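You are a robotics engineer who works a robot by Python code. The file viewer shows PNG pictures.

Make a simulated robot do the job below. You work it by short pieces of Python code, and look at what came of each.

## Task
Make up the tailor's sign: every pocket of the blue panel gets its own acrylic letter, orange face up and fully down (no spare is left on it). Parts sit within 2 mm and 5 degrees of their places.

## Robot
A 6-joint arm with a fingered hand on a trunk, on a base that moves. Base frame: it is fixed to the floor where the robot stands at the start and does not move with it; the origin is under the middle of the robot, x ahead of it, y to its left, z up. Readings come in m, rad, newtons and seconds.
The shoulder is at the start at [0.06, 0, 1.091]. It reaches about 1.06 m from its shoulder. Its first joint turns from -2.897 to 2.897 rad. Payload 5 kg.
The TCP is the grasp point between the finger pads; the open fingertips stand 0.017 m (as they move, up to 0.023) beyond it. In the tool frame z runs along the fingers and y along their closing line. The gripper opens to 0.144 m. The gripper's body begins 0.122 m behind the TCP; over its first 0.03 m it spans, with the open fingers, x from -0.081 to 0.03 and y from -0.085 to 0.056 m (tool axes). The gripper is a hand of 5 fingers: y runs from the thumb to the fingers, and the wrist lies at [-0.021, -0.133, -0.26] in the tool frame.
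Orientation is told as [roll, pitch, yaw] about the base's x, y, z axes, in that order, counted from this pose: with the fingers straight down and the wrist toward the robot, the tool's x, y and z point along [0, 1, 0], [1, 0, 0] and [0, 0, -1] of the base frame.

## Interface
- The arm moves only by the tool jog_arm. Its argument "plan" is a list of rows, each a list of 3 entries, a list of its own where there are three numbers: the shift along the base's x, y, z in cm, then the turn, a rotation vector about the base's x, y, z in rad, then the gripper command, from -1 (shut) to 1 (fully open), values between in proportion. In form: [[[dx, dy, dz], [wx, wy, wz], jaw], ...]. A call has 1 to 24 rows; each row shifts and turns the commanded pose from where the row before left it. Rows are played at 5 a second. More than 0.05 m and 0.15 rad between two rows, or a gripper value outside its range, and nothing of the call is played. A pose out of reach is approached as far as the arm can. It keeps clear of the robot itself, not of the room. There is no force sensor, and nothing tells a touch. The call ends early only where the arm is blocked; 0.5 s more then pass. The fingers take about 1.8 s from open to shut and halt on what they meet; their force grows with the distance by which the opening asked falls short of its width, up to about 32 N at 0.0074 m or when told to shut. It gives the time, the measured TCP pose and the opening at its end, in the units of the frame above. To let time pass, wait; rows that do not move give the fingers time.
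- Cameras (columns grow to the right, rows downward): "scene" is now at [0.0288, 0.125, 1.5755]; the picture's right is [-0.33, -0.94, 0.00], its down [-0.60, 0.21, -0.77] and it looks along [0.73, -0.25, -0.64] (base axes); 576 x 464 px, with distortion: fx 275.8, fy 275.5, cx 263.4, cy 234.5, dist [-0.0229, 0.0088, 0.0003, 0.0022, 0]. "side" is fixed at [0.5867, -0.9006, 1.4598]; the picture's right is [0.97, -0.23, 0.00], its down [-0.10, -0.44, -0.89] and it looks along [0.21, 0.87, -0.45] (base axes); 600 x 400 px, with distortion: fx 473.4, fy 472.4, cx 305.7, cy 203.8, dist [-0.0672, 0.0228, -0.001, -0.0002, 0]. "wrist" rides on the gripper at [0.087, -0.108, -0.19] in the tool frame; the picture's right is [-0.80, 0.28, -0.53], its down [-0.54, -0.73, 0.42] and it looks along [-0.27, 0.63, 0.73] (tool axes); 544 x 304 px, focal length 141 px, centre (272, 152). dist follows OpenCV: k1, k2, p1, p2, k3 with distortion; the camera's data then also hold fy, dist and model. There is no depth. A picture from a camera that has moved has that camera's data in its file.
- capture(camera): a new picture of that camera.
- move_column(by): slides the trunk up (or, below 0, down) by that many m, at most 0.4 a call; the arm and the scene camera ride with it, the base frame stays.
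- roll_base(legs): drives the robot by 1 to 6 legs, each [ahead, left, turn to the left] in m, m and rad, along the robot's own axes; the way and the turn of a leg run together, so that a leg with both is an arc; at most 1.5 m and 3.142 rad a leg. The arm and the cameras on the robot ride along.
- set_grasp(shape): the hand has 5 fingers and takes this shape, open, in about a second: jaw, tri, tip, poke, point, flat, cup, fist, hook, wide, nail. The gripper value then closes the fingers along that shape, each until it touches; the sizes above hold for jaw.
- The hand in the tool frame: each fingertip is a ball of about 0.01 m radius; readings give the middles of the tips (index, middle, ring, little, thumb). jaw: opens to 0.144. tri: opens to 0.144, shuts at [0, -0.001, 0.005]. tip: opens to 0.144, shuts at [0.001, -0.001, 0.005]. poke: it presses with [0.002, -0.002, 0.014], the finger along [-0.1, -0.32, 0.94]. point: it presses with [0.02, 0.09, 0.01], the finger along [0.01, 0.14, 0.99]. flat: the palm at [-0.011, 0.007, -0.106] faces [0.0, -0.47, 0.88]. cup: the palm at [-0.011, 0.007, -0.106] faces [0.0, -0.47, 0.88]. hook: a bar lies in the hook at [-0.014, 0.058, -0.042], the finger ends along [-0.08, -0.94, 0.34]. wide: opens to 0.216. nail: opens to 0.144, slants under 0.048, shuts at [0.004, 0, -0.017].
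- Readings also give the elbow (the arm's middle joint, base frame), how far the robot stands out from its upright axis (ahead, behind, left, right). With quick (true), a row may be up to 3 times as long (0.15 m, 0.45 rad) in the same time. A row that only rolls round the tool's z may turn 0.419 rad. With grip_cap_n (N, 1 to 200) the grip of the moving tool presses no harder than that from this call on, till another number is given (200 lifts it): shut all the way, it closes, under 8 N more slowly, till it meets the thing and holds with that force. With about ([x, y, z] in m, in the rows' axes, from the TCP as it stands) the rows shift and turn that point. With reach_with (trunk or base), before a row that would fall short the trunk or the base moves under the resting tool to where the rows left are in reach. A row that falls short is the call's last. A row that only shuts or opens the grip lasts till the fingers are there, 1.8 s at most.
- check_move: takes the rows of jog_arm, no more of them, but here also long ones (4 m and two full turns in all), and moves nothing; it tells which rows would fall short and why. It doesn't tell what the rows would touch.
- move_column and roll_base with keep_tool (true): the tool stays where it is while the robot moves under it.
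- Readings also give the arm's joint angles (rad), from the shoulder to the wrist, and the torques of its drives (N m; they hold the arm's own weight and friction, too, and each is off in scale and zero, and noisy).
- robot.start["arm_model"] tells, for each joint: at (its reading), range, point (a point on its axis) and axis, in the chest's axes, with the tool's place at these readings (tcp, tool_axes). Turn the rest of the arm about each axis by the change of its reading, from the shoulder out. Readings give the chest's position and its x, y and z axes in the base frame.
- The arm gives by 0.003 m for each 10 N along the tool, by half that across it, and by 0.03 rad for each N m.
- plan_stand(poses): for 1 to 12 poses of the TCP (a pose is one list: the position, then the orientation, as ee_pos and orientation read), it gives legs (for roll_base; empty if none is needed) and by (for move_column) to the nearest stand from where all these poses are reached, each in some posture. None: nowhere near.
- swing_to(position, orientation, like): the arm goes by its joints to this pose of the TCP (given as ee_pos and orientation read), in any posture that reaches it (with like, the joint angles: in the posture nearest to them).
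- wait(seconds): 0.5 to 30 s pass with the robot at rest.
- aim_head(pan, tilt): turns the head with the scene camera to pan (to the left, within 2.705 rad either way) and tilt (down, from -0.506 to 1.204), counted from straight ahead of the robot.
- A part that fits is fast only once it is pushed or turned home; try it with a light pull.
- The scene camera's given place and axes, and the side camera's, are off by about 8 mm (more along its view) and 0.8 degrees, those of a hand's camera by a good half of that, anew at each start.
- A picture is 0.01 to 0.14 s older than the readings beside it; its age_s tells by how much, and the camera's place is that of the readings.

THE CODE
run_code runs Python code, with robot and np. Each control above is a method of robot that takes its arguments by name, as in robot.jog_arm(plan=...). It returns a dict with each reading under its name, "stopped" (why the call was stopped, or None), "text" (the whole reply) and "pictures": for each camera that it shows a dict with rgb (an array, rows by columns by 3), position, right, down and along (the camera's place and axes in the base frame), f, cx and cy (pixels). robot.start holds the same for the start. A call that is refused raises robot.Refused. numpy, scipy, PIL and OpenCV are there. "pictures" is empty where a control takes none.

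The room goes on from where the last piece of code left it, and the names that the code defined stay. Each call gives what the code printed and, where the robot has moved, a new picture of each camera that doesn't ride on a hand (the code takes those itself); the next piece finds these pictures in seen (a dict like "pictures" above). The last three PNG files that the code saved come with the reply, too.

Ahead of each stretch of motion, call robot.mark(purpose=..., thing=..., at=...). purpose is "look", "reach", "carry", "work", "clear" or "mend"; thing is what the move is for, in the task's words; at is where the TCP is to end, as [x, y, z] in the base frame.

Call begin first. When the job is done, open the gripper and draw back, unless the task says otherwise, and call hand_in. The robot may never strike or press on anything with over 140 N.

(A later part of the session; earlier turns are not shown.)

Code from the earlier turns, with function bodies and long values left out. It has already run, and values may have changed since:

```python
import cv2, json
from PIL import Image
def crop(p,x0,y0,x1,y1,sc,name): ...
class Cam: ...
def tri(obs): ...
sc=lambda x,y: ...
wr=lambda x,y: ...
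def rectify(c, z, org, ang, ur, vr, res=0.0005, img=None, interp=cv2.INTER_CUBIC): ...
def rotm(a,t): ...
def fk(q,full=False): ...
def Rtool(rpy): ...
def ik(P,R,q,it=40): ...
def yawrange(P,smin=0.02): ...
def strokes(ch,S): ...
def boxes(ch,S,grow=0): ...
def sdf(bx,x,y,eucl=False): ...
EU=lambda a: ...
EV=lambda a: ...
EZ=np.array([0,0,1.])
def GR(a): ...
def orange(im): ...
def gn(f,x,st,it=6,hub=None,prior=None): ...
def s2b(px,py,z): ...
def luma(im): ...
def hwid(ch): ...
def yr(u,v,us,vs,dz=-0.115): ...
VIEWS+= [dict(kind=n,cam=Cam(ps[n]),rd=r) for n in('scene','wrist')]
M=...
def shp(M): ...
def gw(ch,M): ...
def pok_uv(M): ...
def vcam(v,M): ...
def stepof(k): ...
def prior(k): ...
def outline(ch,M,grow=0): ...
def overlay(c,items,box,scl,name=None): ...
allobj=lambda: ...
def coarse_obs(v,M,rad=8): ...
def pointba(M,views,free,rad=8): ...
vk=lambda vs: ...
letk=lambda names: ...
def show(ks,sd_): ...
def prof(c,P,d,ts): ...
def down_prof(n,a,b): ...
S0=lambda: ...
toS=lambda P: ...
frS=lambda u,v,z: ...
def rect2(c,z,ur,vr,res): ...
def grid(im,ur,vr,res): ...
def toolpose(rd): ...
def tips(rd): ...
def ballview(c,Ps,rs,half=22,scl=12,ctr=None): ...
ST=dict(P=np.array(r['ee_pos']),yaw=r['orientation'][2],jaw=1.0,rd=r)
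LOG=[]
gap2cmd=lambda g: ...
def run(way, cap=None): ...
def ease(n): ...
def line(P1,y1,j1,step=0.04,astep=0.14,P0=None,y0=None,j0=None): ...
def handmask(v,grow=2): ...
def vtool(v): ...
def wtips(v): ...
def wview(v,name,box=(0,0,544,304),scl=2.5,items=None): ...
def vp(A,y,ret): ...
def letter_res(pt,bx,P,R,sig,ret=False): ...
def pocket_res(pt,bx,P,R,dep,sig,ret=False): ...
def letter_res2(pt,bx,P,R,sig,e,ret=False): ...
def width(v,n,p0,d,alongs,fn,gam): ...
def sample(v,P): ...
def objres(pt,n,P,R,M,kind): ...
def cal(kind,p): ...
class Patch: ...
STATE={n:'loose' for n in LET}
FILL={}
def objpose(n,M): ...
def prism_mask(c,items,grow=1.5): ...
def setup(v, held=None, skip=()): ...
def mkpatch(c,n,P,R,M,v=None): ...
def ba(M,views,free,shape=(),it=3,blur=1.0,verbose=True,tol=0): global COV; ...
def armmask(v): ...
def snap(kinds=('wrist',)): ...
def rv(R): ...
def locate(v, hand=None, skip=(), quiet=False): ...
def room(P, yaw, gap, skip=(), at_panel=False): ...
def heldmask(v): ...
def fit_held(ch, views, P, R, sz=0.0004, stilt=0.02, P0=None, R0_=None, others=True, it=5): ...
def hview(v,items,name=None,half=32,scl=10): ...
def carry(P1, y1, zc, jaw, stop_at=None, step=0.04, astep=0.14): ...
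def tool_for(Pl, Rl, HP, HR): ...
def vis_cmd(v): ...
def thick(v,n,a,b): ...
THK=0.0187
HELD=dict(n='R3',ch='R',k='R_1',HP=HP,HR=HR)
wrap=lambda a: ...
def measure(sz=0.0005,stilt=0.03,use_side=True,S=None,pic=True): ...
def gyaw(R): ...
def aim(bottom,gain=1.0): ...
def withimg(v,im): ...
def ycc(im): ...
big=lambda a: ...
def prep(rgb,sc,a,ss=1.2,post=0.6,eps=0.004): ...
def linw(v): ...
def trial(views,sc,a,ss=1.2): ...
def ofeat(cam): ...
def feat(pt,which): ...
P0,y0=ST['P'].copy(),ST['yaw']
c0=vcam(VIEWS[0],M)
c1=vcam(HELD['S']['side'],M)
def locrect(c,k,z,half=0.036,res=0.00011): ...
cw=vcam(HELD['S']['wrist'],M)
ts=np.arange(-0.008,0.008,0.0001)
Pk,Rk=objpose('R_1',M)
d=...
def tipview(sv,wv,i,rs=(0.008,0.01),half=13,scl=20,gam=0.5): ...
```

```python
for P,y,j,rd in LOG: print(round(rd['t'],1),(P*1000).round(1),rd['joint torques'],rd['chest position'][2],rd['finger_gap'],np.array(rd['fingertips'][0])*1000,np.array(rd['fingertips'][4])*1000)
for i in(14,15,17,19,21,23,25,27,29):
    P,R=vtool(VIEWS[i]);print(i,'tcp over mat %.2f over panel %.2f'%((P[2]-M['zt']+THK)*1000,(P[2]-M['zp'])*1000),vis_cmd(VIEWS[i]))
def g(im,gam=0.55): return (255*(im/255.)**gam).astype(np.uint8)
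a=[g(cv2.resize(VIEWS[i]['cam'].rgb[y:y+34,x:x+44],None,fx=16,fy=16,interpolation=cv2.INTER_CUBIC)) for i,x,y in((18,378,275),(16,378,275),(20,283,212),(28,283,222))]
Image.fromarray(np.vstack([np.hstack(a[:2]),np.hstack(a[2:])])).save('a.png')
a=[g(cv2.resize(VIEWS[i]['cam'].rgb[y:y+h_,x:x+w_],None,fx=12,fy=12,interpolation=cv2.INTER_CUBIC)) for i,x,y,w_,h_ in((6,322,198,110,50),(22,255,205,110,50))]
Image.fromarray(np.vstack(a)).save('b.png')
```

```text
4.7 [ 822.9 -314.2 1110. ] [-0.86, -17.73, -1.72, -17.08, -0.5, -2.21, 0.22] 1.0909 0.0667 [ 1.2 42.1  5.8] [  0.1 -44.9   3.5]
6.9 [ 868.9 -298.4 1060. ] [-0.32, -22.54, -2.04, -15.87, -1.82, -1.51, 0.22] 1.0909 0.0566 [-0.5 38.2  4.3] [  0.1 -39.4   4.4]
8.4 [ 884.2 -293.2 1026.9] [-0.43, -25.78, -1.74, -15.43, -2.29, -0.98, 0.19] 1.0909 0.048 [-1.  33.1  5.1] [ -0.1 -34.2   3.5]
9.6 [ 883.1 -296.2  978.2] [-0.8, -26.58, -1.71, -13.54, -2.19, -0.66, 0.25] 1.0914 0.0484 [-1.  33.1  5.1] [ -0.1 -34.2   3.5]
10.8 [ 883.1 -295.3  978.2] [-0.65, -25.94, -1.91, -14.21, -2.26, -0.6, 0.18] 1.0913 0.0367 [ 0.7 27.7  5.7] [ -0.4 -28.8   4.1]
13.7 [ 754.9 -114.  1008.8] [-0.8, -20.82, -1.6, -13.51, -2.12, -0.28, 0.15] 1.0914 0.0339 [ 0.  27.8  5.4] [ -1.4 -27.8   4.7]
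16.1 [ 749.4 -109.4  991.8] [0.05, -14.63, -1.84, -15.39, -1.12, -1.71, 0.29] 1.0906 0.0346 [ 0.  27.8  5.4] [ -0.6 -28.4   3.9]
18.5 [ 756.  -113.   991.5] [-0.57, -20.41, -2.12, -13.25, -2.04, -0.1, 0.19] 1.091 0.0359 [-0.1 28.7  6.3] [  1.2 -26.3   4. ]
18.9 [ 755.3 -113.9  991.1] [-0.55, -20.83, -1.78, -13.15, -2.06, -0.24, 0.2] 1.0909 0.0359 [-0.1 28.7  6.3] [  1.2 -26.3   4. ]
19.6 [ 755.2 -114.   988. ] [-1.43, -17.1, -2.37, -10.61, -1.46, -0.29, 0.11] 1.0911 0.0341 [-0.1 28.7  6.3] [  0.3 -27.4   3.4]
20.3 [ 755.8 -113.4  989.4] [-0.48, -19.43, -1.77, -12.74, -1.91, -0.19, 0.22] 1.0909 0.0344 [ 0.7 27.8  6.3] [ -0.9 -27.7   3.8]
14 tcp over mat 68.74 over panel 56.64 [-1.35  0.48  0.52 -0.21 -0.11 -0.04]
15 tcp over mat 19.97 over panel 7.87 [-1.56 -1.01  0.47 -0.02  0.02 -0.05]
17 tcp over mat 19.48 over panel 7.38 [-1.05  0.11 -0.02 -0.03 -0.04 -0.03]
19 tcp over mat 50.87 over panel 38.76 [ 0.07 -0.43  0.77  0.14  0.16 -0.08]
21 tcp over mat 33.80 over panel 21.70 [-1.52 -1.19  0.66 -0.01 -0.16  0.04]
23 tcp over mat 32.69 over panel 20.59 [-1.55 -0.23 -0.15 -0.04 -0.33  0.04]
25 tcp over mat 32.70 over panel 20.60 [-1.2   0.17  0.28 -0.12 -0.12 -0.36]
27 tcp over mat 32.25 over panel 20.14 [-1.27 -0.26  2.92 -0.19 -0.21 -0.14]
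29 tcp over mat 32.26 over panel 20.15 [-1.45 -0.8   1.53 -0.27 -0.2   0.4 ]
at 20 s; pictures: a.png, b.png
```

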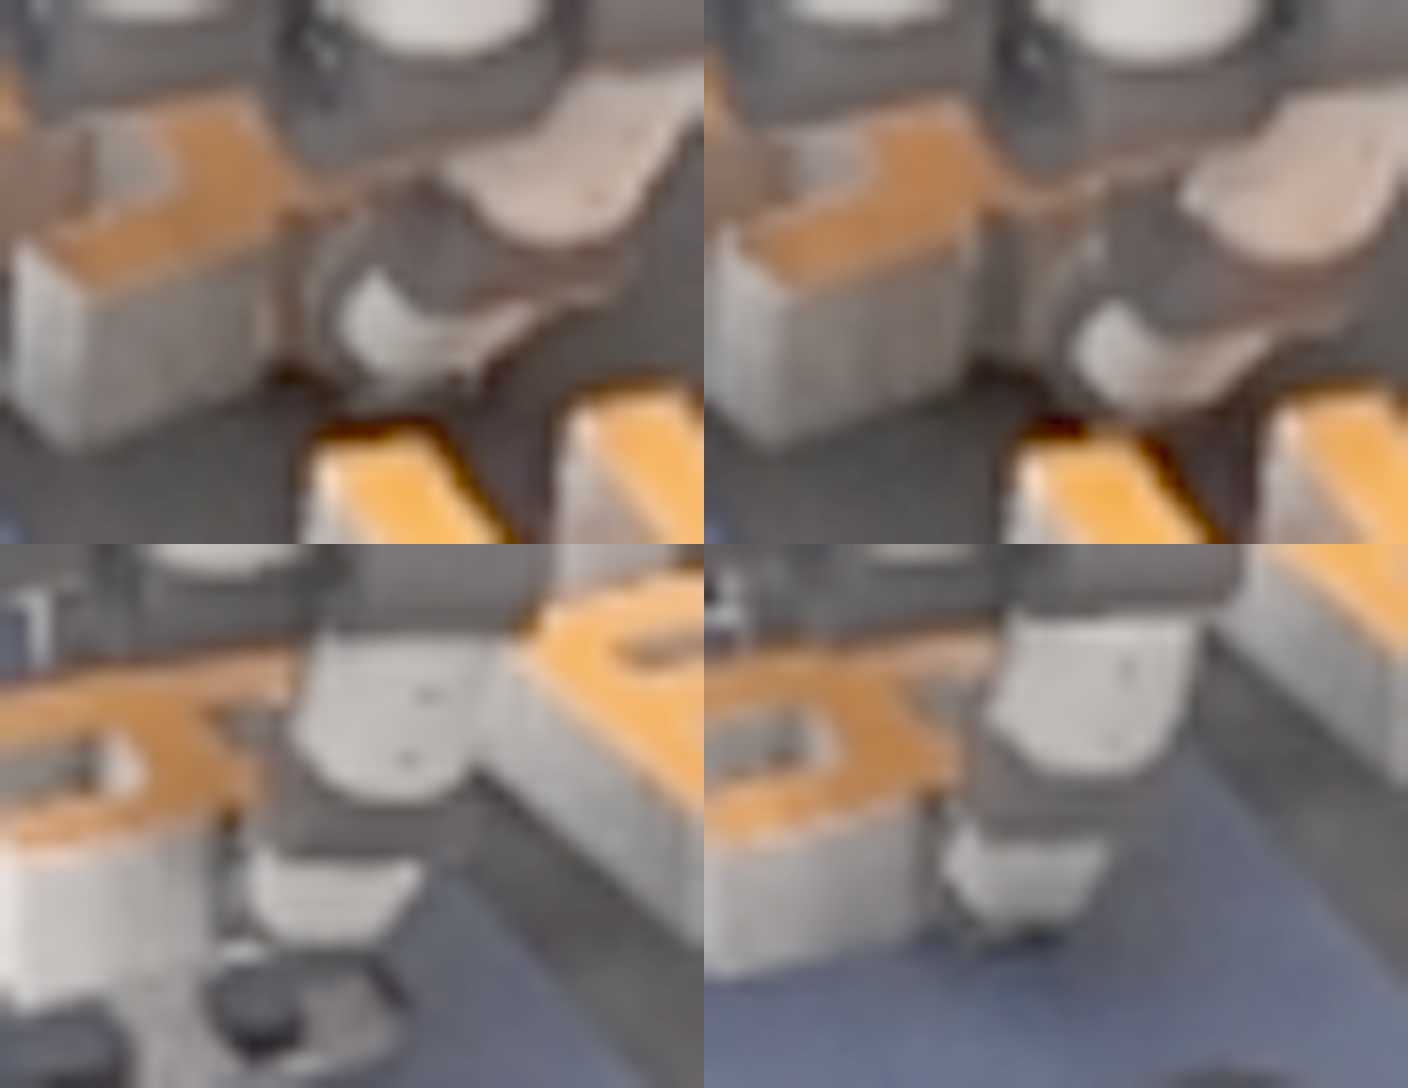

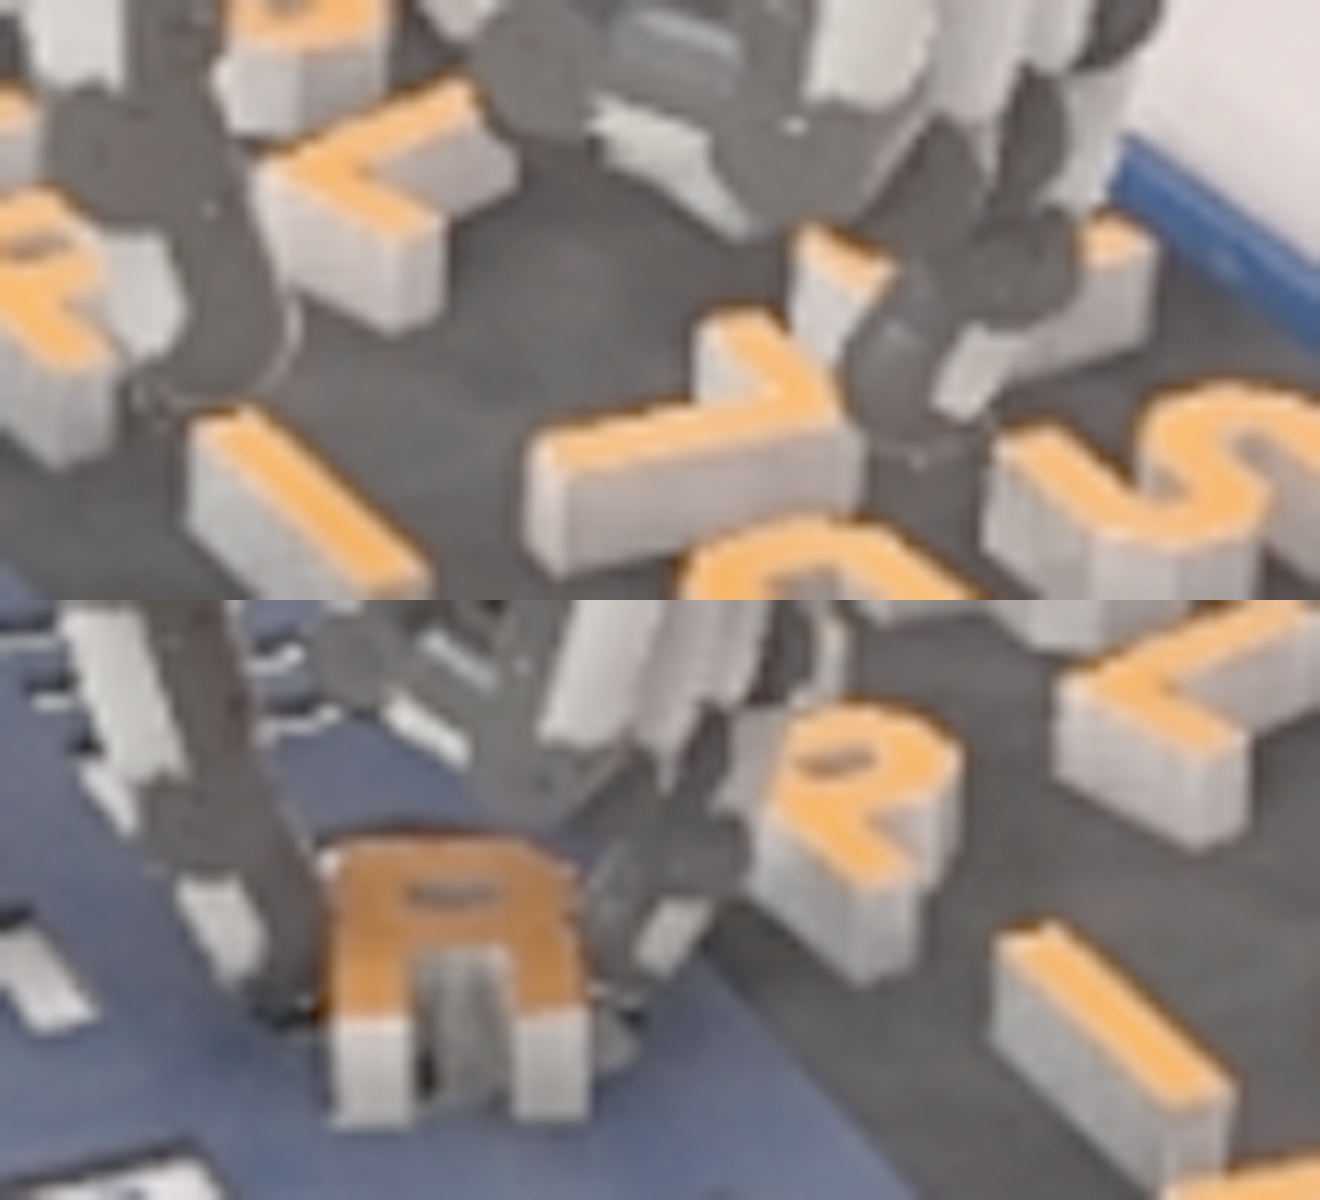

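```python
robot.mark(purpose='clear',thing='letter R, let it settle in its pocket',at=[float(a) for a in ST['P']])
run([(ST['P'],ST['yaw'],gap2cmd(0.044))]);print(ST['rd']['joint torques'])
measure(sz=0.006,stilt=0.05)
print('tcp over panel',(HELD['Pv'][2]-M['zp'])*1000)
crop(HELD['S']['side']['cam'].rgb,265,215,325,260,16,'b.png')
```

```text
t 21.5 n 1 err [ 0.  -1.   1.9] rpy [ 0.   -0.29 -0.02] gap 45.2 idx [ 0.2 34.4  4.8] thb [ -1.8 -31.7   5.1] 
[-0.37, -19.82, -2.04, -12.66, -2.0, -0.19, 0.19]
  view 31 n 25 res 3.8 vis-cmd [-1.6 -0.7  1. ] [-0.33 -0.14  0.04] bad [('L_1', 15), ('O_1a', 15)]
  pred : du 0.17 dv 0.43 bottom 0.47 dyaw -0.02 tilt [ 0.1 -0.3] sd [0. 0. 0. 0.] slip [0. 0. 0.] 
  wrist: du -0.16 dv -0.12 bottom -4.36 dyaw 0.62 tilt [1.  0.6] sd [0.28 0.58 0.87 0.47] slip [-0.3 -0.5 -4.8] [('wrist', 0.7, 3.3)]
  both : du -0.10 dv -0.24 bottom -4.47 dyaw 0.24 tilt [0.3 0.5] sd [0.12 0.15 0.18 0.39] slip [-0.3 -0.7 -4.9] [('wrist', 0.69, 3.2), ('side', 0.69, 11.4)]
tcp over panel 19.667697392089288
at 21 s; pictures: scene, side, a.png, b.png
```

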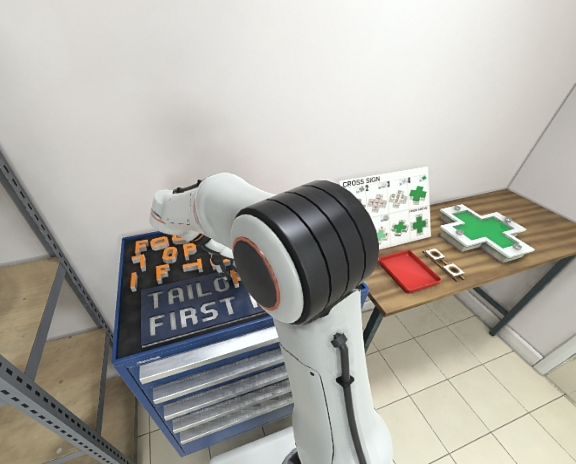

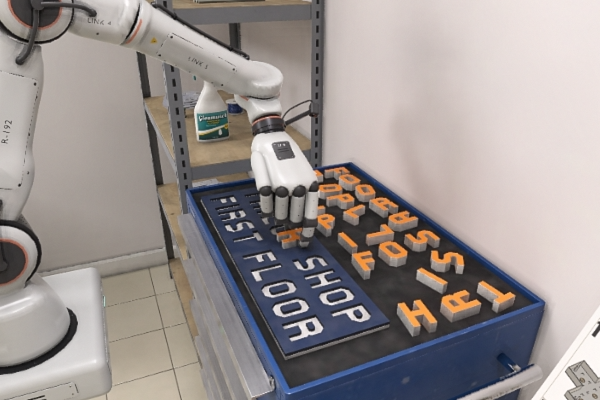

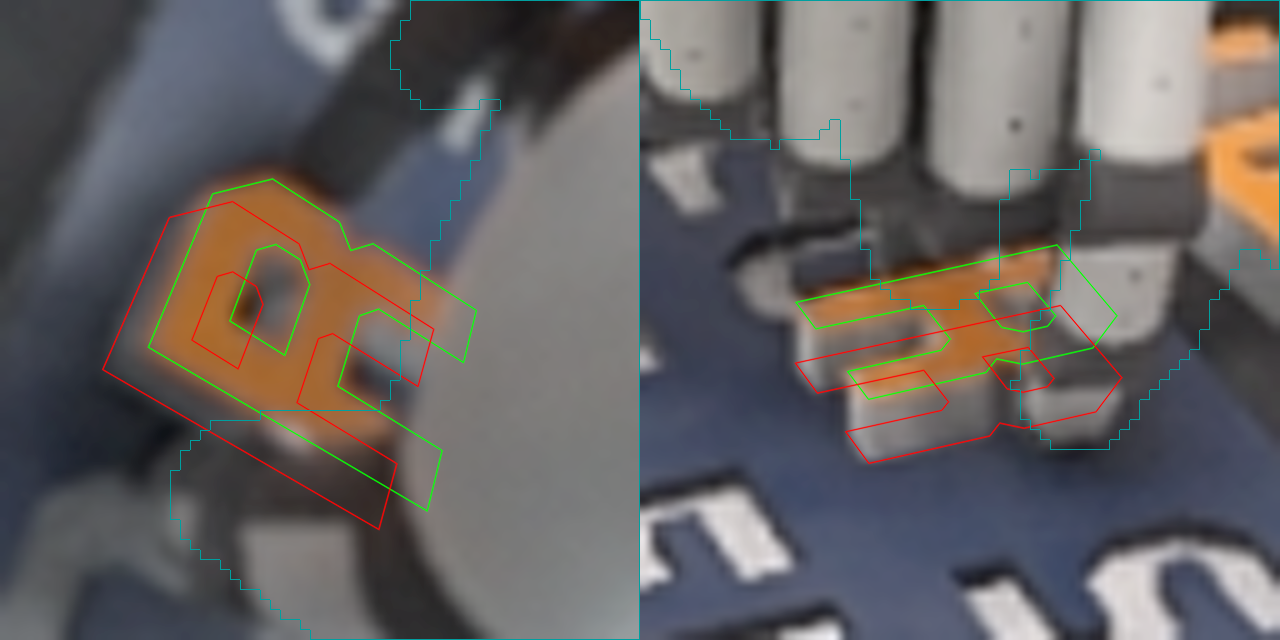

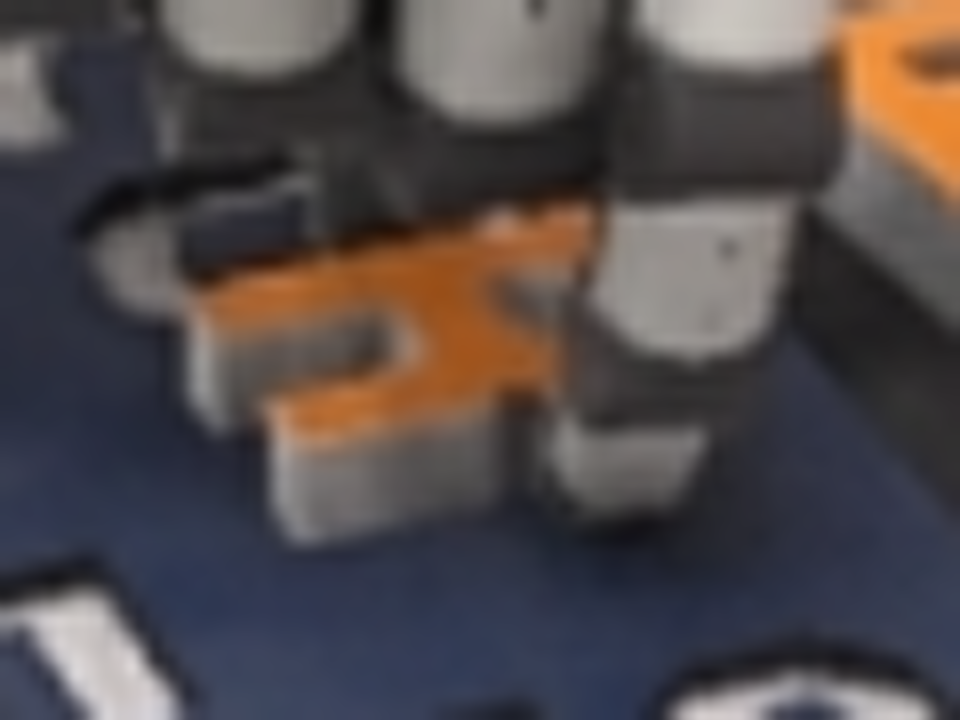

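```python
ts=np.arange(-0.008,0.008,0.0001);Pk,Rk=objpose('R_1',M)
for i in(30,32):
    c=vcam(VIEWS[i],M);o=[]
    for p0,d,al in(((0.0196,-0.02),(1,0),np.linspace(-0.004,0.004,9)),((0.0196,-0.01),(1,0),np.linspace(-0.004,0.004,9))):
        d=np.r_[d,0.];a=np.array([-d[1],d[0],0]);y=np.mean([prof(c,Pk+Rk@(np.r_[p0,0]+a*t),Rk@d,ts) for t in al],0);l=luma((255*(y/255)**2.2).astype(np.float32))
        g_=np.gradient(cv2.GaussianBlur(l[None],(0,0),6)[0]);w=np.clip(-g_-(-g_).max()*0.4,0,None);o.append(round(float((w*ts).sum()/w.sum()*1000),2))
    print(i,o)
ts=np.arange(-0.006,0.028,0.001)
def sideprof(v,P,R,a,b):
    c=vcam(v,M);o=0
    for f in np.linspace(0,1,15): o=o+prof(c,P+R@np.r_[np.array(a)*(1-f)+np.array(b)*f,0],-R[:,2],ts)/15
    l=255*(o/255)**2.2;return np.round(l[:,2]).astype(int)
h=HELD
for iw,isd,a,b in((21,22,(-.017,-.028),(-.011,-.028)),(21,22,(.011,-.028),(.017,-.028)),(19,20,(.0196,-.025),(.0196,-.012))):
    Pv,Rv=vtool(VIEWS[iw]);f=fit_held('R',[VIEWS[iw],VIEWS[isd]],Pv+Rv@h['HP'],Rv@h['HR'],0.001,0.02)
    print(isd,'in hand z',(Rv.T@(f[0]-Pv))[2].round(4),sideprof(VIEWS[isd],f[0],f[1],a,b))
for n,a,b in (('R2',(-.0196,-.02),(-.0196,.02)),('I1',(-.0056,-.02),(-.0056,.02)),('R3',(.0196,-.025),(.0196,-.008)),('L3',(-.018,-.02),(-.018,.0))): print(n,sideprof(VIEWS[0],*objpose(n,M),a,b))
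print((ts*1000).round())
ts=np.arange(-0.004,0.018,0.0005);c=vcam(VIEWS[0],M)
o=np.mean([prof(c,frS(0.2752,v_,M['zp']),-EZ,ts) for v_ in np.linspace(-0.06,0.06,40)],0);print(np.c_[ts*1000,255*(o/255)**2.2].round(1)[:,[0,1,3]].T)
```

```text
30 [-0.6, -1.9]
32 [-0.8, -1.69]
22 in hand z 0.0008 [ 4  4  5  7 13 22 43 73 77 77 78 79 78 73 69 65 60 57 54 52 51 51 50 48
 41 34 23 14 13 14 15 17 18 19]
22 in hand z 0.0008 [ 3  3  4  5  9 19 30 42 55 55 55 54 52 50 47 45 42 40 38 35 34 34 33 32
 28 18 11 10  9 10 11 13 14 15]
20 in hand z 0.0012 [14 12 10 11 16 27 43 53 59 62 64 64 65 65 65 66 67 67 68 69 69 69 69 66
 59 46 32 21 15 12 11 10 10  9]
R2 [20 21 24 28 35 41 43 39 36 37 39 41 41 40 38 36 34 31 29 28 26 25 24 22
 18 13  9  6  5  5  6  6  6  7]
I1 [24 21 22 25 34 49 65 76 81 84 87 89 90 88 86 84 81 78 76 74 73 72 71 66
 56 37 20 10  7  6  6  7  7  7]
R3 [18 19 21 25 31 37 39 39 38 39 42 44 45 45 43 42 40 38 37 36 35 34 33 31
 26 19 12  7  6  6  6  6  6  7]
L3 [25 22 22 24 28 33 37 38 38 37 39 41 42 42 42 42 41 40 39 36 33 28 24 21
 20 21 23 24 23 21 19 19 19 19]
[-6. -5. -4. -3. -2. -1.  0.  1.  2.  3.  4.  5.  6.  7.  8.  9. 10. 11.
 12. 13. 14. 15. 16. 17. 18. 19. 20. 21. 22. 23. 24. 25. 26. 27.]
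[[-4.  -3.5 -3.  -2.5 -2.  -1.5 -1.  -0.5  0.   0.5  1.   1.5  2.   2.5
   3.   3.5  4.   4.5  5.   5.5  6.   6.5  7.   7.5  8.   8.5  9.   9.5
  10.  10.5 11.  11.5 12.  12.5 13.  13.5 14.  14.5 15.  15.5 16.  16.5
  17.  17.5]
 [14.  14.2 14.3 14.  13.2 11.6  9.5  7.2  5.2  3.7  2.8  2.4  2.3  2.6
   3.6  5.6  9.5 15.7 24.2 33.7 42.2 48.  50.1 49.7 48.1 46.  43.1 38.9
  33.2 26.6 19.9 14.3 10.2  7.6  6.2  5.6  5.5  5.6  6.   6.3  6.7  7.
   7.3  7.6]
 [36.8 36.2 35.1 33.3 30.2 26.  21.  16.  11.4  8.1  5.8  4.4  3.7  3.7
   4.3  6.   9.5 15.  22.7 31.2 38.8 43.9 45.5 44.8 43.1 41.1 38.4 34.6
  29.5 23.5 17.5 12.5  8.8  6.6  5.4  4.9  4.9  5.1  5.4  5.8  6.1  6.5
   6.7  7. ]]
at 21 s; pictures: none, as the robot has not moved
```

```python
def set_placed(n,k,flip=0):
    Pk,Rk=objpose(k,M);STATE[n]='placed';FILL[k]=n;M[n+'q.x'],M[n+'q.y'],M[n+'q.th']=Pk[0],Pk[1],M['pth']+flip
set_placed('R3','R_1');M['zq']=M['zp']+0.014
P,R=objpose('H',M);yaw=M['H.th']-np.pi/2
print(room(P,yaw,0.047,['H']))
Ph=P+[0,0,0.028]
robot.mark(purpose='clear',thing='letter R',at=[float(a) for a in ST['P']+[0,0,0.028]])
way=carry(Ph,yaw,ST['P'][2]+0.04,gap2cmd(0.046));print(len(way),[round(w[0][2],3) for w in way])
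robot.mark(purpose='reach',thing='letter H',at=[float(a) for a in P])
run(way)
S=snap(('wrist','side','scene'));Pv,Rv=locate(S['wrist'],skip=['R3'])
def fit_free(n,k,views,z0,sz=0.005,stilt=0.05):
    Pk,Rk=objpose(k,M);P=np.r_[M[n+'q.x'],M[n+'q.y'],z0];R=GR(M[n+'q.th']);old=STATE[n];STATE[n]='held'
    a=fit_held(n[0],views,P,R,sz,stilt);STATE[n]=old;d=(a[0]-Pk)@Rk*1000
    print(f"  {n} in {k}: du {d[0]:.2f} dv {d[1]:.2f} top over panel {d[2]:.2f} dyaw {np.degrees(wrap(gyaw(a[1])-M[n+'q.th'])):.2f} tilt {(np.degrees(np.cross(EZ,a[1][:,2]))@Rk)[:2].round(1)} sd {a[2]}",a[3]);return a
for vs in(['wrist'],['side'],['scene'],['wrist','side'],['wrist','side','scene']): a=fit_free('R3','R_1',[S[k] for k in vs],M['zq'])
it_=[('R',a[0],a[1],0,(0,255,0)),('R',*objpose('R_1',M),M['grow'],(255,0,0))]
Image.fromarray(np.hstack([hview(S['side'],it_,None,22,14),hview(S['scene'],it_,None,22,14)])).save('a.png');wview(S['wrist'],'b.png');
```

```text
[(np.float64(1.3), 'panel'), (7.7, 'R2')]
14 [np.float64(0.999), np.float64(1.017), np.float64(1.021), np.float64(1.023), np.float64(1.024), np.float64(1.024), np.float64(1.024), np.float64(1.023), np.float64(1.022), np.float64(1.02), np.float64(1.018), np.float64(1.015), np.float64(1.011), np.float64(1.005)]
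t 25.5 n 14 err [-0.5 -0.9  1.8] rpy [-0.06  0.11  0.08] gap 43.2 idx [-0.2 33.   5.9] thb [ -0.1 -34.6   4.6] 
  view 33 n 17 res 3.5 vis-cmd [-1.3 -1.2  1.8] [-0.14  0.04 -0.04] bad []
  R3 in R_1: du 0.00 dv 0.00 top over panel 14.00 dyaw 0.00 tilt [0. 0.] sd [4.   4.   5.   2.86 2.86 4.58] []
  R3 in R_1: du 0.12 dv -0.63 top over panel 14.26 dyaw 0.15 tilt [ 0.1 -0.3] sd [0.54 2.42 1.46 0.56 0.48 0.65] [('side', 1.1, 3.4)]
  R3 in R_1: du 0.20 dv 0.63 top over panel 12.96 dyaw -0.22 tilt [-0.6 -0.1] sd [2.77 0.17 3.06 1.31 0.88 0.55] [('scene', 1.13, 3.4)]
  R3 in R_1: du 0.12 dv -0.63 top over panel 14.26 dyaw 0.15 tilt [ 0.1 -0.3] sd [0.54 2.42 1.46 0.56 0.48 0.65] [('side', 1.1, 3.4)]
  R3 in R_1: du -0.05 dv -0.54 top over panel 14.15 dyaw 0.03 tilt [ 0.  -0.3] sd [0.13 0.13 0.11 0.51 0.34 0.38] [('side', 1.1, 3.4), ('scene', 1.11, 3.6)]
at 25 s; pictures: scene, side, a.png, b.png
```

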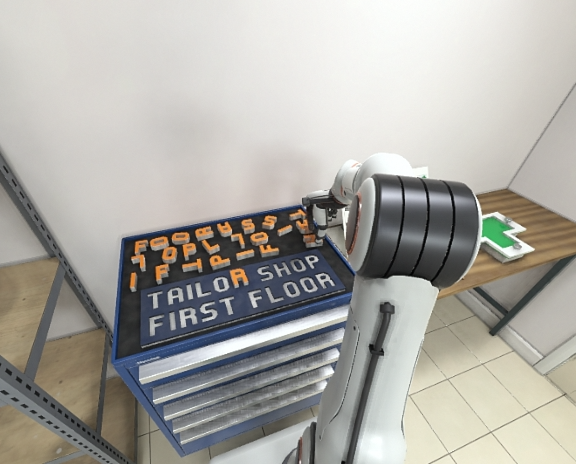

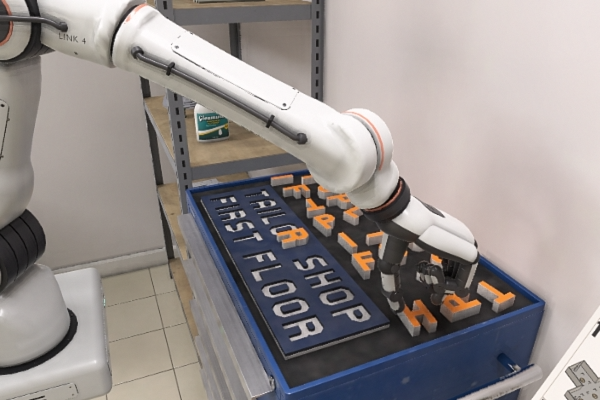

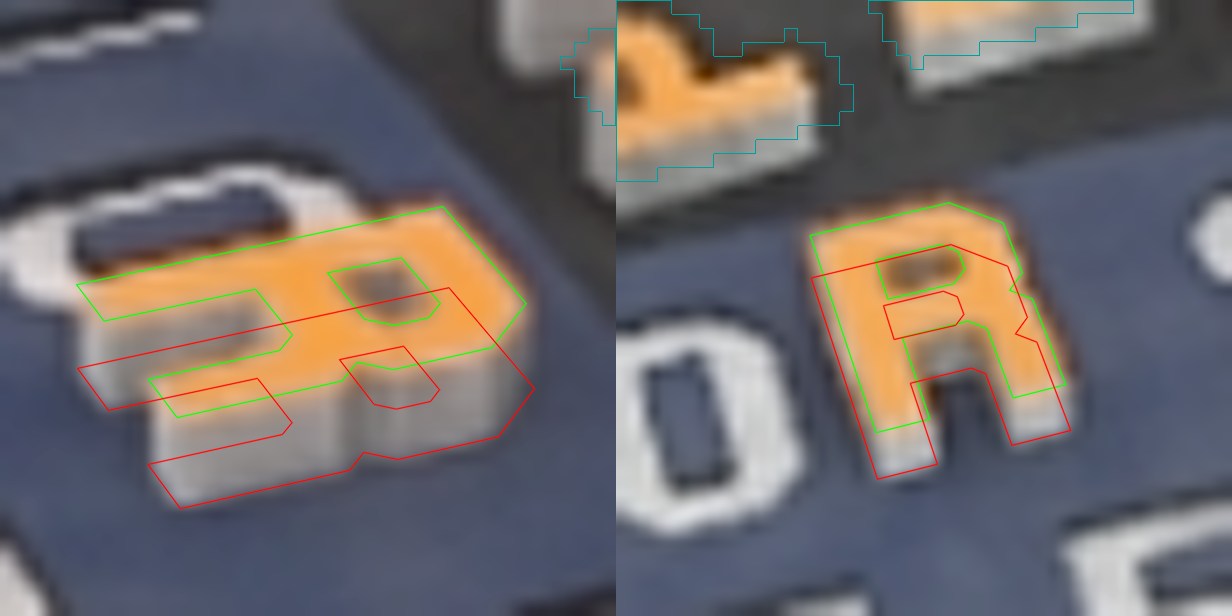

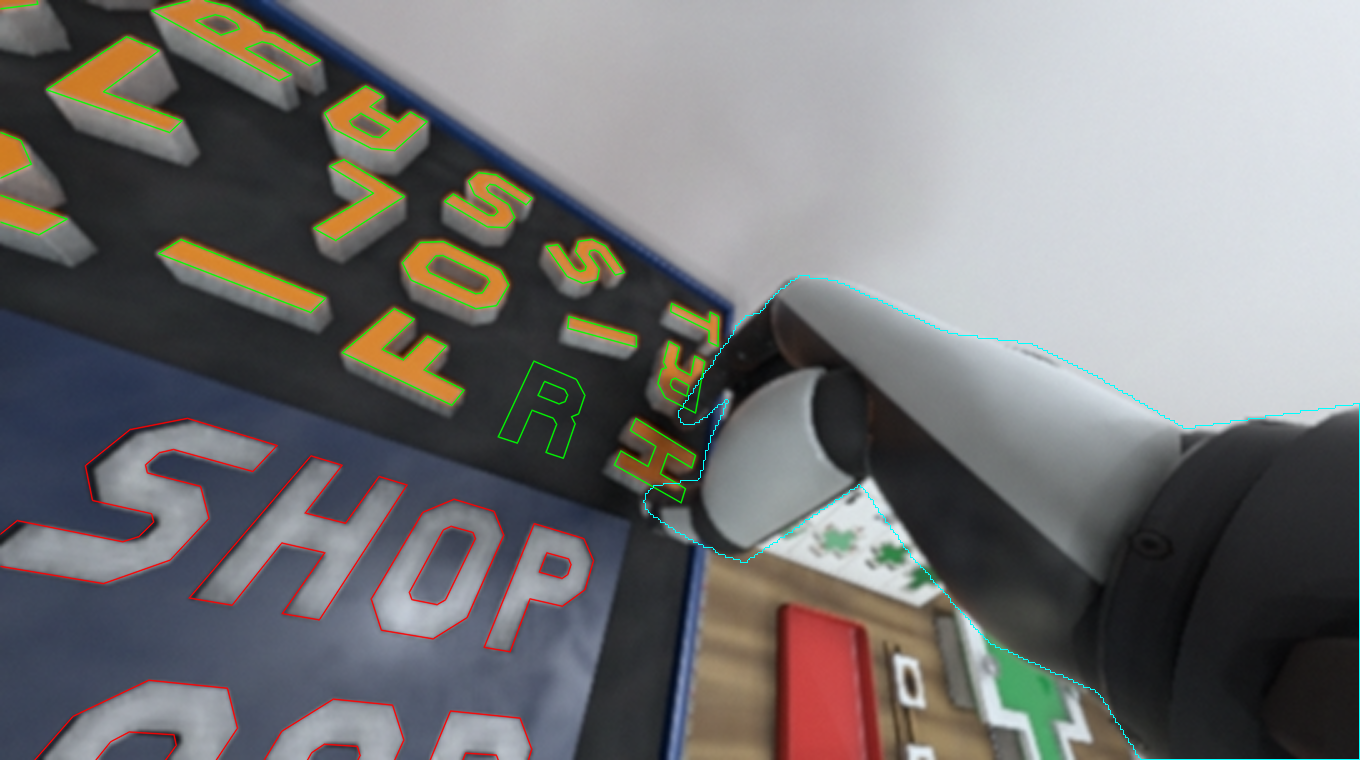

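```python
THK=0.0198;M['zq']=M['zp']+0.01415
M['R3q.x'],M['R3q.y'],M['R3q.th']=a[0][0],a[0][1],gyaw(a[1])
def grasp_target(n,phi,g=(0,0),dz=0.0032):
    P,R=objpose(n,M);return P+R@np.r_[g,0]+[0,0,dz],M[n+'.th']+np.radians(phi)
def descend(Pg,yaw,Pv):
    off=(Pv-ST['P'])*[1,1,0.4]
    run(line(Pg-off,yaw,ST['jaw'],step=0.014))
    S=snap(('wrist','side'));Pv,Rv=locate(S['wrist']);e=Rv.T@(Pg-Pv);print('  to target (tool axes)',(e*1000).round(1));return S,Pv,Rv
Pg,yaw=grasp_target('H',-90)
S,Pv,Rv=descend(Pg,yaw,Pv)
def sidecrop(v,P,name=None,half=(30,22),scl=16):
    x,y=np.round(vcam(v,M).proj(P)).astype(int);im=g(cv2.resize(v['cam'].rgb[y-half[1]:y+half[1],x-half[0]:x+half[0]],None,fx=scl,fy=scl,interpolation=cv2.INTER_CUBIC),0.65)
    if name: Image.fromarray(im).save(name)
    return im
sidecrop(S['side'],Pg,'a.png',(40,28));wview(S['wrist'],'b.png',(230,140,320,230),9);
```

```text
t 26.3 n 2 err [0.5 0.4 0.6] rpy [-0.06  0.11  0.08] gap 43.2 idx [-0.2 33.   5.9] thb [ -0.2 -34.6   4.2] 
  view 36 n 16 res 3.4 vis-cmd [-1.5 -0.   0.2] [-0.07  0.08 -0.07] bad [('O_1b', 13), ('P_1', 13)]
  to target (tool axes) [-1.2  0.2 -0.5]
at 26 s; pictures: scene, side, a.png, b.png
```

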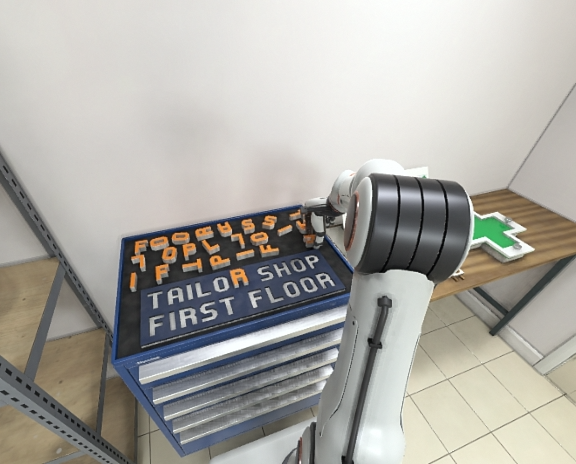

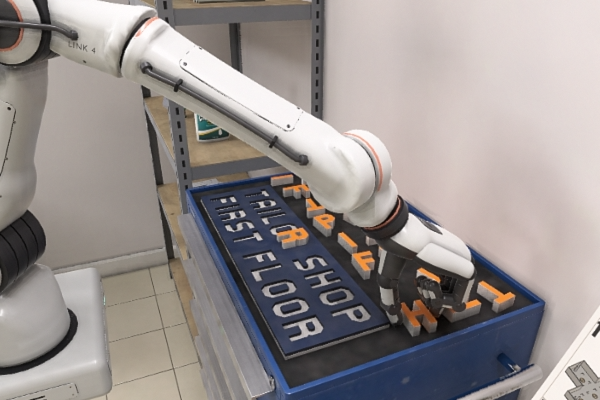

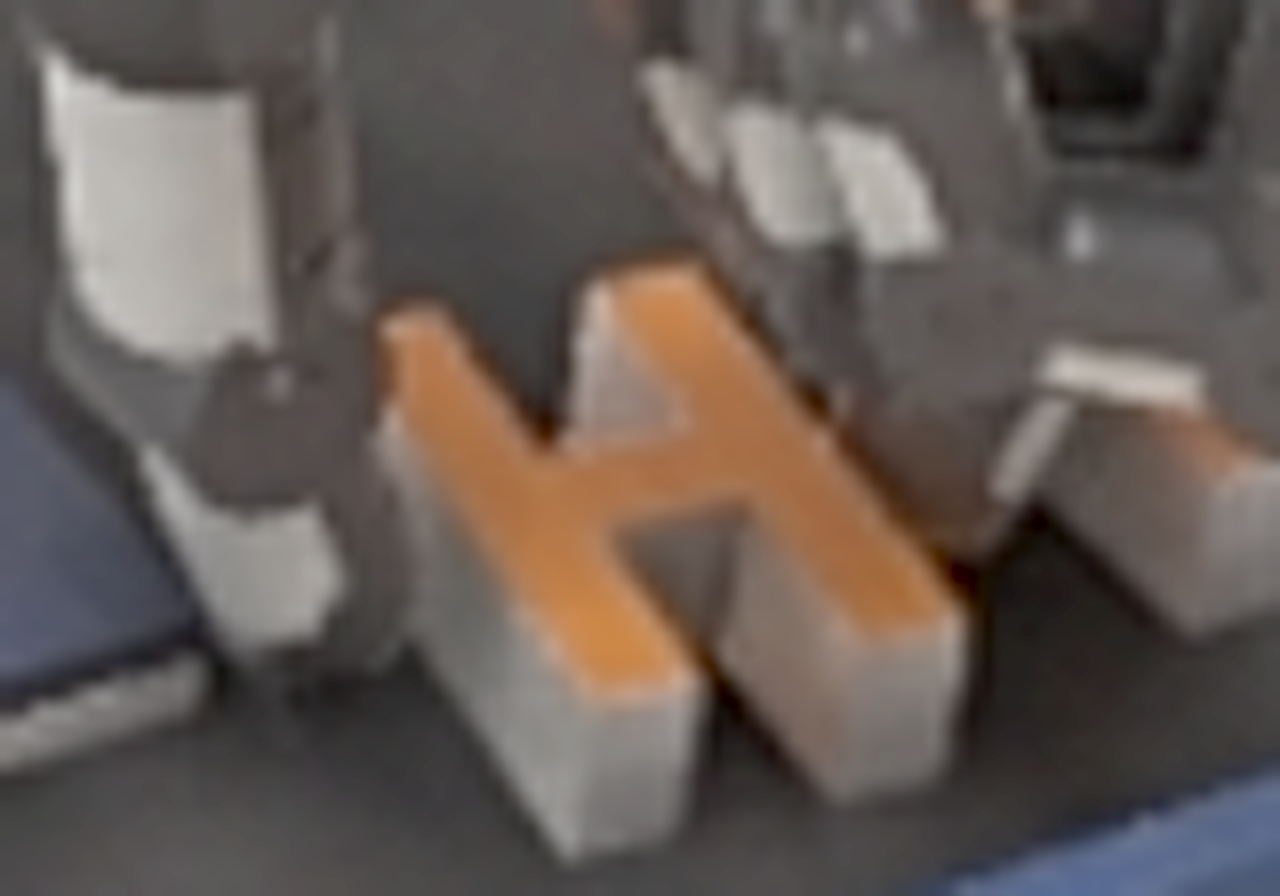

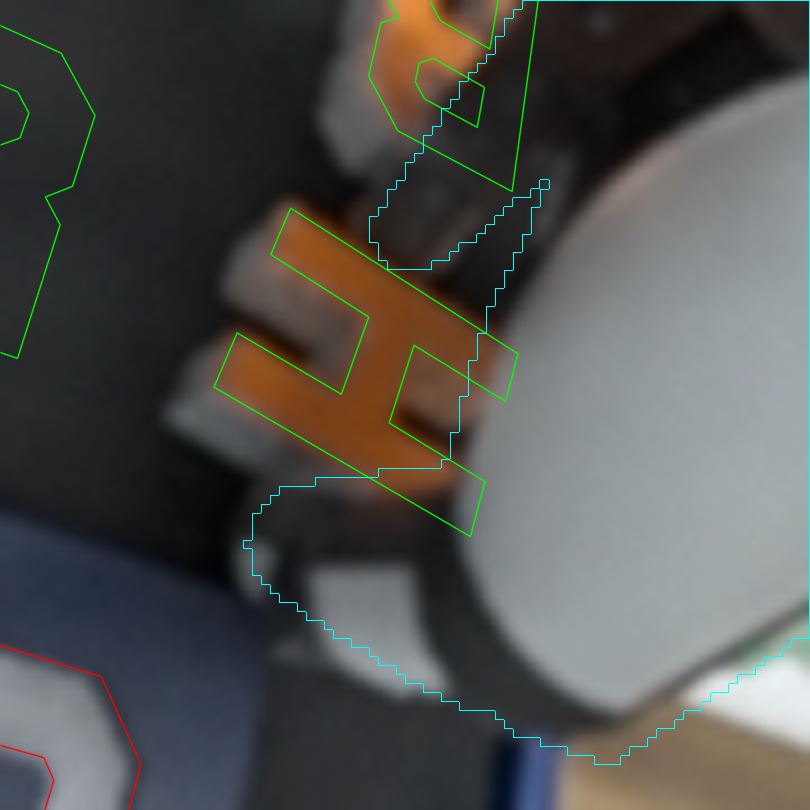

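```python
Pn=ST['P']+Rv@np.array([-0.0008,0.0001,-0.0005])
run([(Pn,yaw,ST['jaw']),(Pn,yaw,-1.0)],cap=6)
def after_close(n,k,flip=0,Pv=None,Rv=None):
    global HELD
    P,R=objpose(n,M);S=snap(('wrist','side'));STATE[n]='held'
    Pv,Rv=locate(S['wrist'],hand=(n[0],Rv.T@(P-Pv),Rv.T@R))
    Pl,Rl,sd,info=fit_held(n[0],[S['wrist']],P,R,sz=0.0001,stilt=0.002)
    print('  moved (tool axes)',(Rv.T@(Pl-P)*1000).round(2),'yaw',rv(Rl@R.T)[2].round(2),sd,info)
    HELD=dict(n=n,ch=n[0],k=k,flip=flip,HP=Rv.T@(Pl-Pv),HR=Rv.T@Rl,S=S,Pl=Pl,Rl=Rl,Pv=Pv,Rv=Rv);print('  in hand',(HELD['HP']*1000).round(2))
    return S
S=after_close('H','H_1',0,Pv,Rv)
c=vcam(S['side'],M);x,y=np.round(c.proj(Pg)).astype(int);im=sidecrop(S['side'],Pg,None,(40,28)).copy();h=HELD
U=lambda P:tuple(int(a) for a in (c.proj(P)-[x-40,y-28]+.5)*16-.5)
for sx in(-0.0196,0.0196):
    for dz in range(0,21,5): cv2.drawMarker(im,U(h['Pl']+h['Rl']@[sx,0,-dz/1000]),(0,255,0),cv2.MARKER_CROSS,10,1)
for P in wtips(S['wrist']): cv2.circle(im,U(P),int(16*0.01*c.fx/np.linalg.norm(P-c.pos)),(255,0,0),1);cv2.drawMarker(im,U(P),(255,0,0),cv2.MARKER_CROSS,10,1)
Image.fromarray(im).save('a.png')
```

```text
t 27.5 n 2 err [-0.1 -0.5  0.4] rpy [-0.06  0.11  0.08] gap 34.6 idx [ 0.4 26.9  5.7] thb [  0.4 -29.    3.4] 
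  view 38 n 15 res 3.2 vis-cmd [-1.3  0.2  0.6] [-0.11  0.02 -0.07] bad [('O_1b', 13)]
  moved (tool axes) [-1.08 -0.93  0.  ] yaw 0.37 [0.29 0.33 0.1  0.11 0.11 0.79] [('wrist', 0.7, 11.7)]
  in hand [-1.63 -1.07  3.53]
at 27 s; pictures: scene, side, a.png
```

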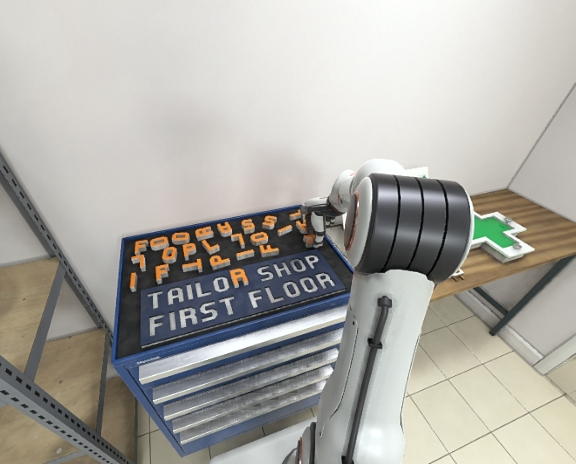

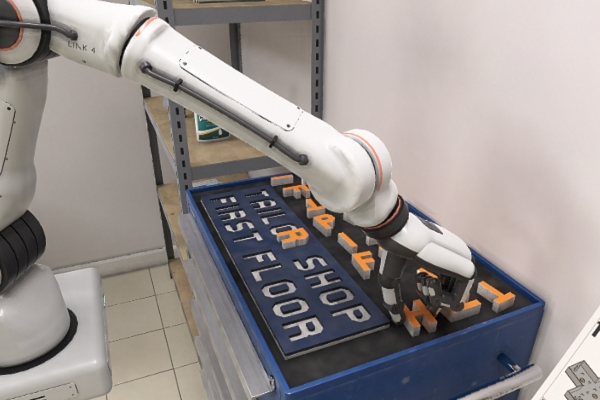

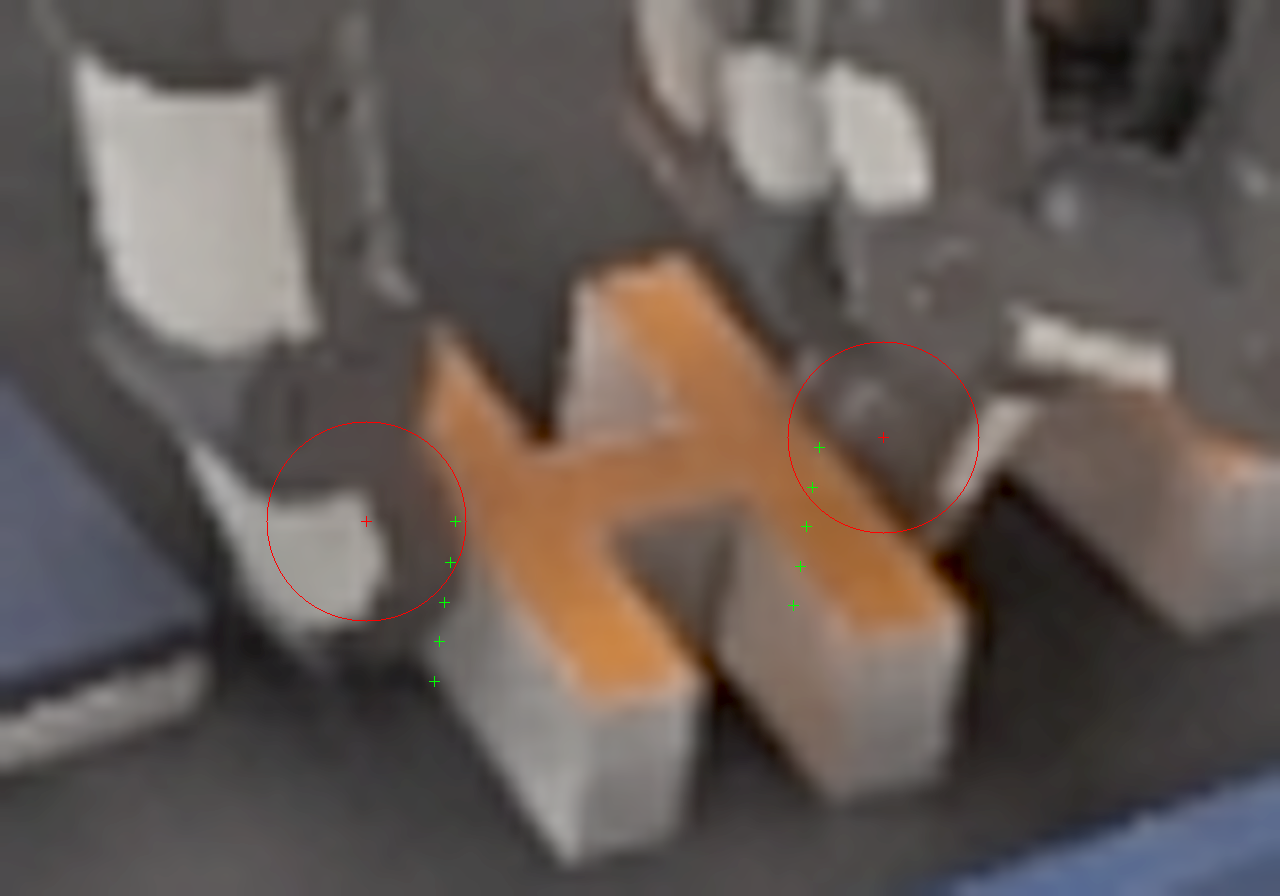

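```python
ZS=1.017
def prof_n(D,A,step=0.042,astep=0.145):
    for n in range(1,40):
        i=np.arange(n);v=np.minimum(np.interp(i,[0,1,2,3],[0.25,0.6,0.9,1]),np.interp(n-1-i,[0,1,2,3],[0.15,0.5,0.85,1]));v=v/v.sum()
        if D*v.max()<=step and A*v.max()<=astep: return np.cumsum(v)
def travel(P1,y1,jaw,jaw_up=None):
    P0,y0,j0=ST['P'].copy(),ST['yaw'],ST['jaw'];up=[];dn=[]
    if P0[2]<ZS-0.004:
        dz=ZS-P0[2];up=[(np.r_[P0[:2],P0[2]+dz*a],y0,j0) for a in ((0.18,0.55,1) if dz>0.03 else (0.35,1))]
    za=up[-1][0][2] if up else P0[2];zb=max(ZS,P1[2]);D=np.linalg.norm((P1-P0)[:2])
    mid=[(np.r_[P0[:2]+(P1-P0)[:2]*a,za+(zb-za)*a+min(0.014,D*0.08)*np.sin(np.pi*a)**0.8*(a<0.9999)],y0+(y1-y0)*a,j0+(jaw-j0)*min(1,a*1.6)) for a in np.minimum(prof_n(D,abs(y1-y0)),0.99999999)]
    if P1[2]<zb-0.001: dn=[(np.r_[P1[:2],zb+(P1[2]-zb)*a],y1,jaw) for a in((0.3,0.75,1) if zb-P1[2]>0.012 else (1,))]
    way=up+mid+dn
    if len(way)<=24: return [way]
    if len(up+mid)<=24: return [up+mid,dn]
    if len(mid+dn)<=24: return [up,mid+dn]
    return [w for w in(up+mid[:len(mid)//2],mid[len(mid)//2:]+dn) if w]
def rows_of(way,P,y):
    rows=[]
    for P1,y1,j in way: rows.append([[float(a) for a in (np.array(P1)-P)*100],[0.,0.,float(y1-y)],float(j)]);P,y=np.array(P1),y1
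    return rows
def simulate(ways):
    rd=ST['rd'];Rc=np.array(rd['chest axes']);pc=np.array(rd['chest position']);q=np.array(rd['joint angles'],float);smin=9;dq=0;emax=0
    for P,y,j in sum(ways,[]):
        q2,e,sv=ik(Rc@(P-pc),Rc@Rtool([0,0,y]),q);dq=max(dq,np.abs(q2-q).max());q=q2;smin=min(smin,sv);emax=max(emax,e)
    return dict(err=round(emax*1000,1),smin=round(smin,3),dq=round(dq,2),q=q.round(2).tolist())
def go(ways):
    sm=simulate(ways);print('  sim',sm);assert sm['err']<1 and sm['smin']>0.012 and sm['dq']<0.45
    for w in ways: run(w)
NAME={'1':'TAILOR SHOP','2':'FIRST FLOOR'}
BIAS=np.array([-0.0012,-0.0004,0.0005])
def carry_to_pocket(turn,bottom=0.003):
    h=HELD;Pk,Rk=objpose(h['k'],M);Pt,yt=tool_for(Pk+[0,0,THK+bottom],GR(M['pth']+h['flip']),h['HP'],h['HR'])
    yt=ST['yaw']+np.radians(turn)+wrap(yt-ST['yaw']-np.radians(turn));assert abs(np.degrees(yt-ST['yaw'])-turn)<8,np.degrees(yt-ST['yaw'])
    print('  room at pocket',room(Pt,yt,ST['rd']['finger_gap']+0.009,at_panel=True))
    robot.mark(purpose='carry',thing=f"letter {h['ch']} to its pocket in the blue panel",at=[float(a) for a in Pt-[0,0,bottom+0.0025]])
    go(travel(Pt-BIAS,yt,-1.0))
carry_to_pocket(-82)
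measure(stilt=0.02);
```

```text
room at pocket [(62.9, 'F3'), (63.0, 'F3')]
  sim {'err': np.float64(0.0), 'smin': np.float64(0.064), 'dq': np.float64(0.39), 'q': [-0.03, 0.19, 0.0, 1.92, -1.11, 1.39, 1.54]}
t 32.4 n 19 err [-0.3 -1.8 -0.2] rpy [-0.29  0.11  0.04] gap 34.6 idx [ 0.4 26.9  5.7] thb [  0.4 -29.    3.4] 
  view 40 n 14 res 3.3 vis-cmd [-1.7  0.3  0.6] [0.14 0.14 0.05] bad [('S_1', 19)]
  pred : du -0.75 dv -0.34 bottom 3.06 dyaw 0.05 tilt [-0.   0.1] sd [0. 0. 0. 0.] slip [0. 0. 0.] 
  wrist: du -0.18 dv 0.53 bottom 3.08 dyaw 0.26 tilt [0.7 0. ] sd [0.23 0.32 0.46 0.62] slip [0.6 0.9 0. ] [('wrist', 0.73, 5.8)]
  both : du -0.66 dv 0.76 bottom 3.75 dyaw -0.59 tilt [-0.2  0.5] sd [0.2  0.2  0.26 0.51] slip [0.1 1.1 0.7] [('wrist', 0.72, 6.1), ('side', 0.59, 14.5)]
at 32 s; pictures: scene, side, a.png
```

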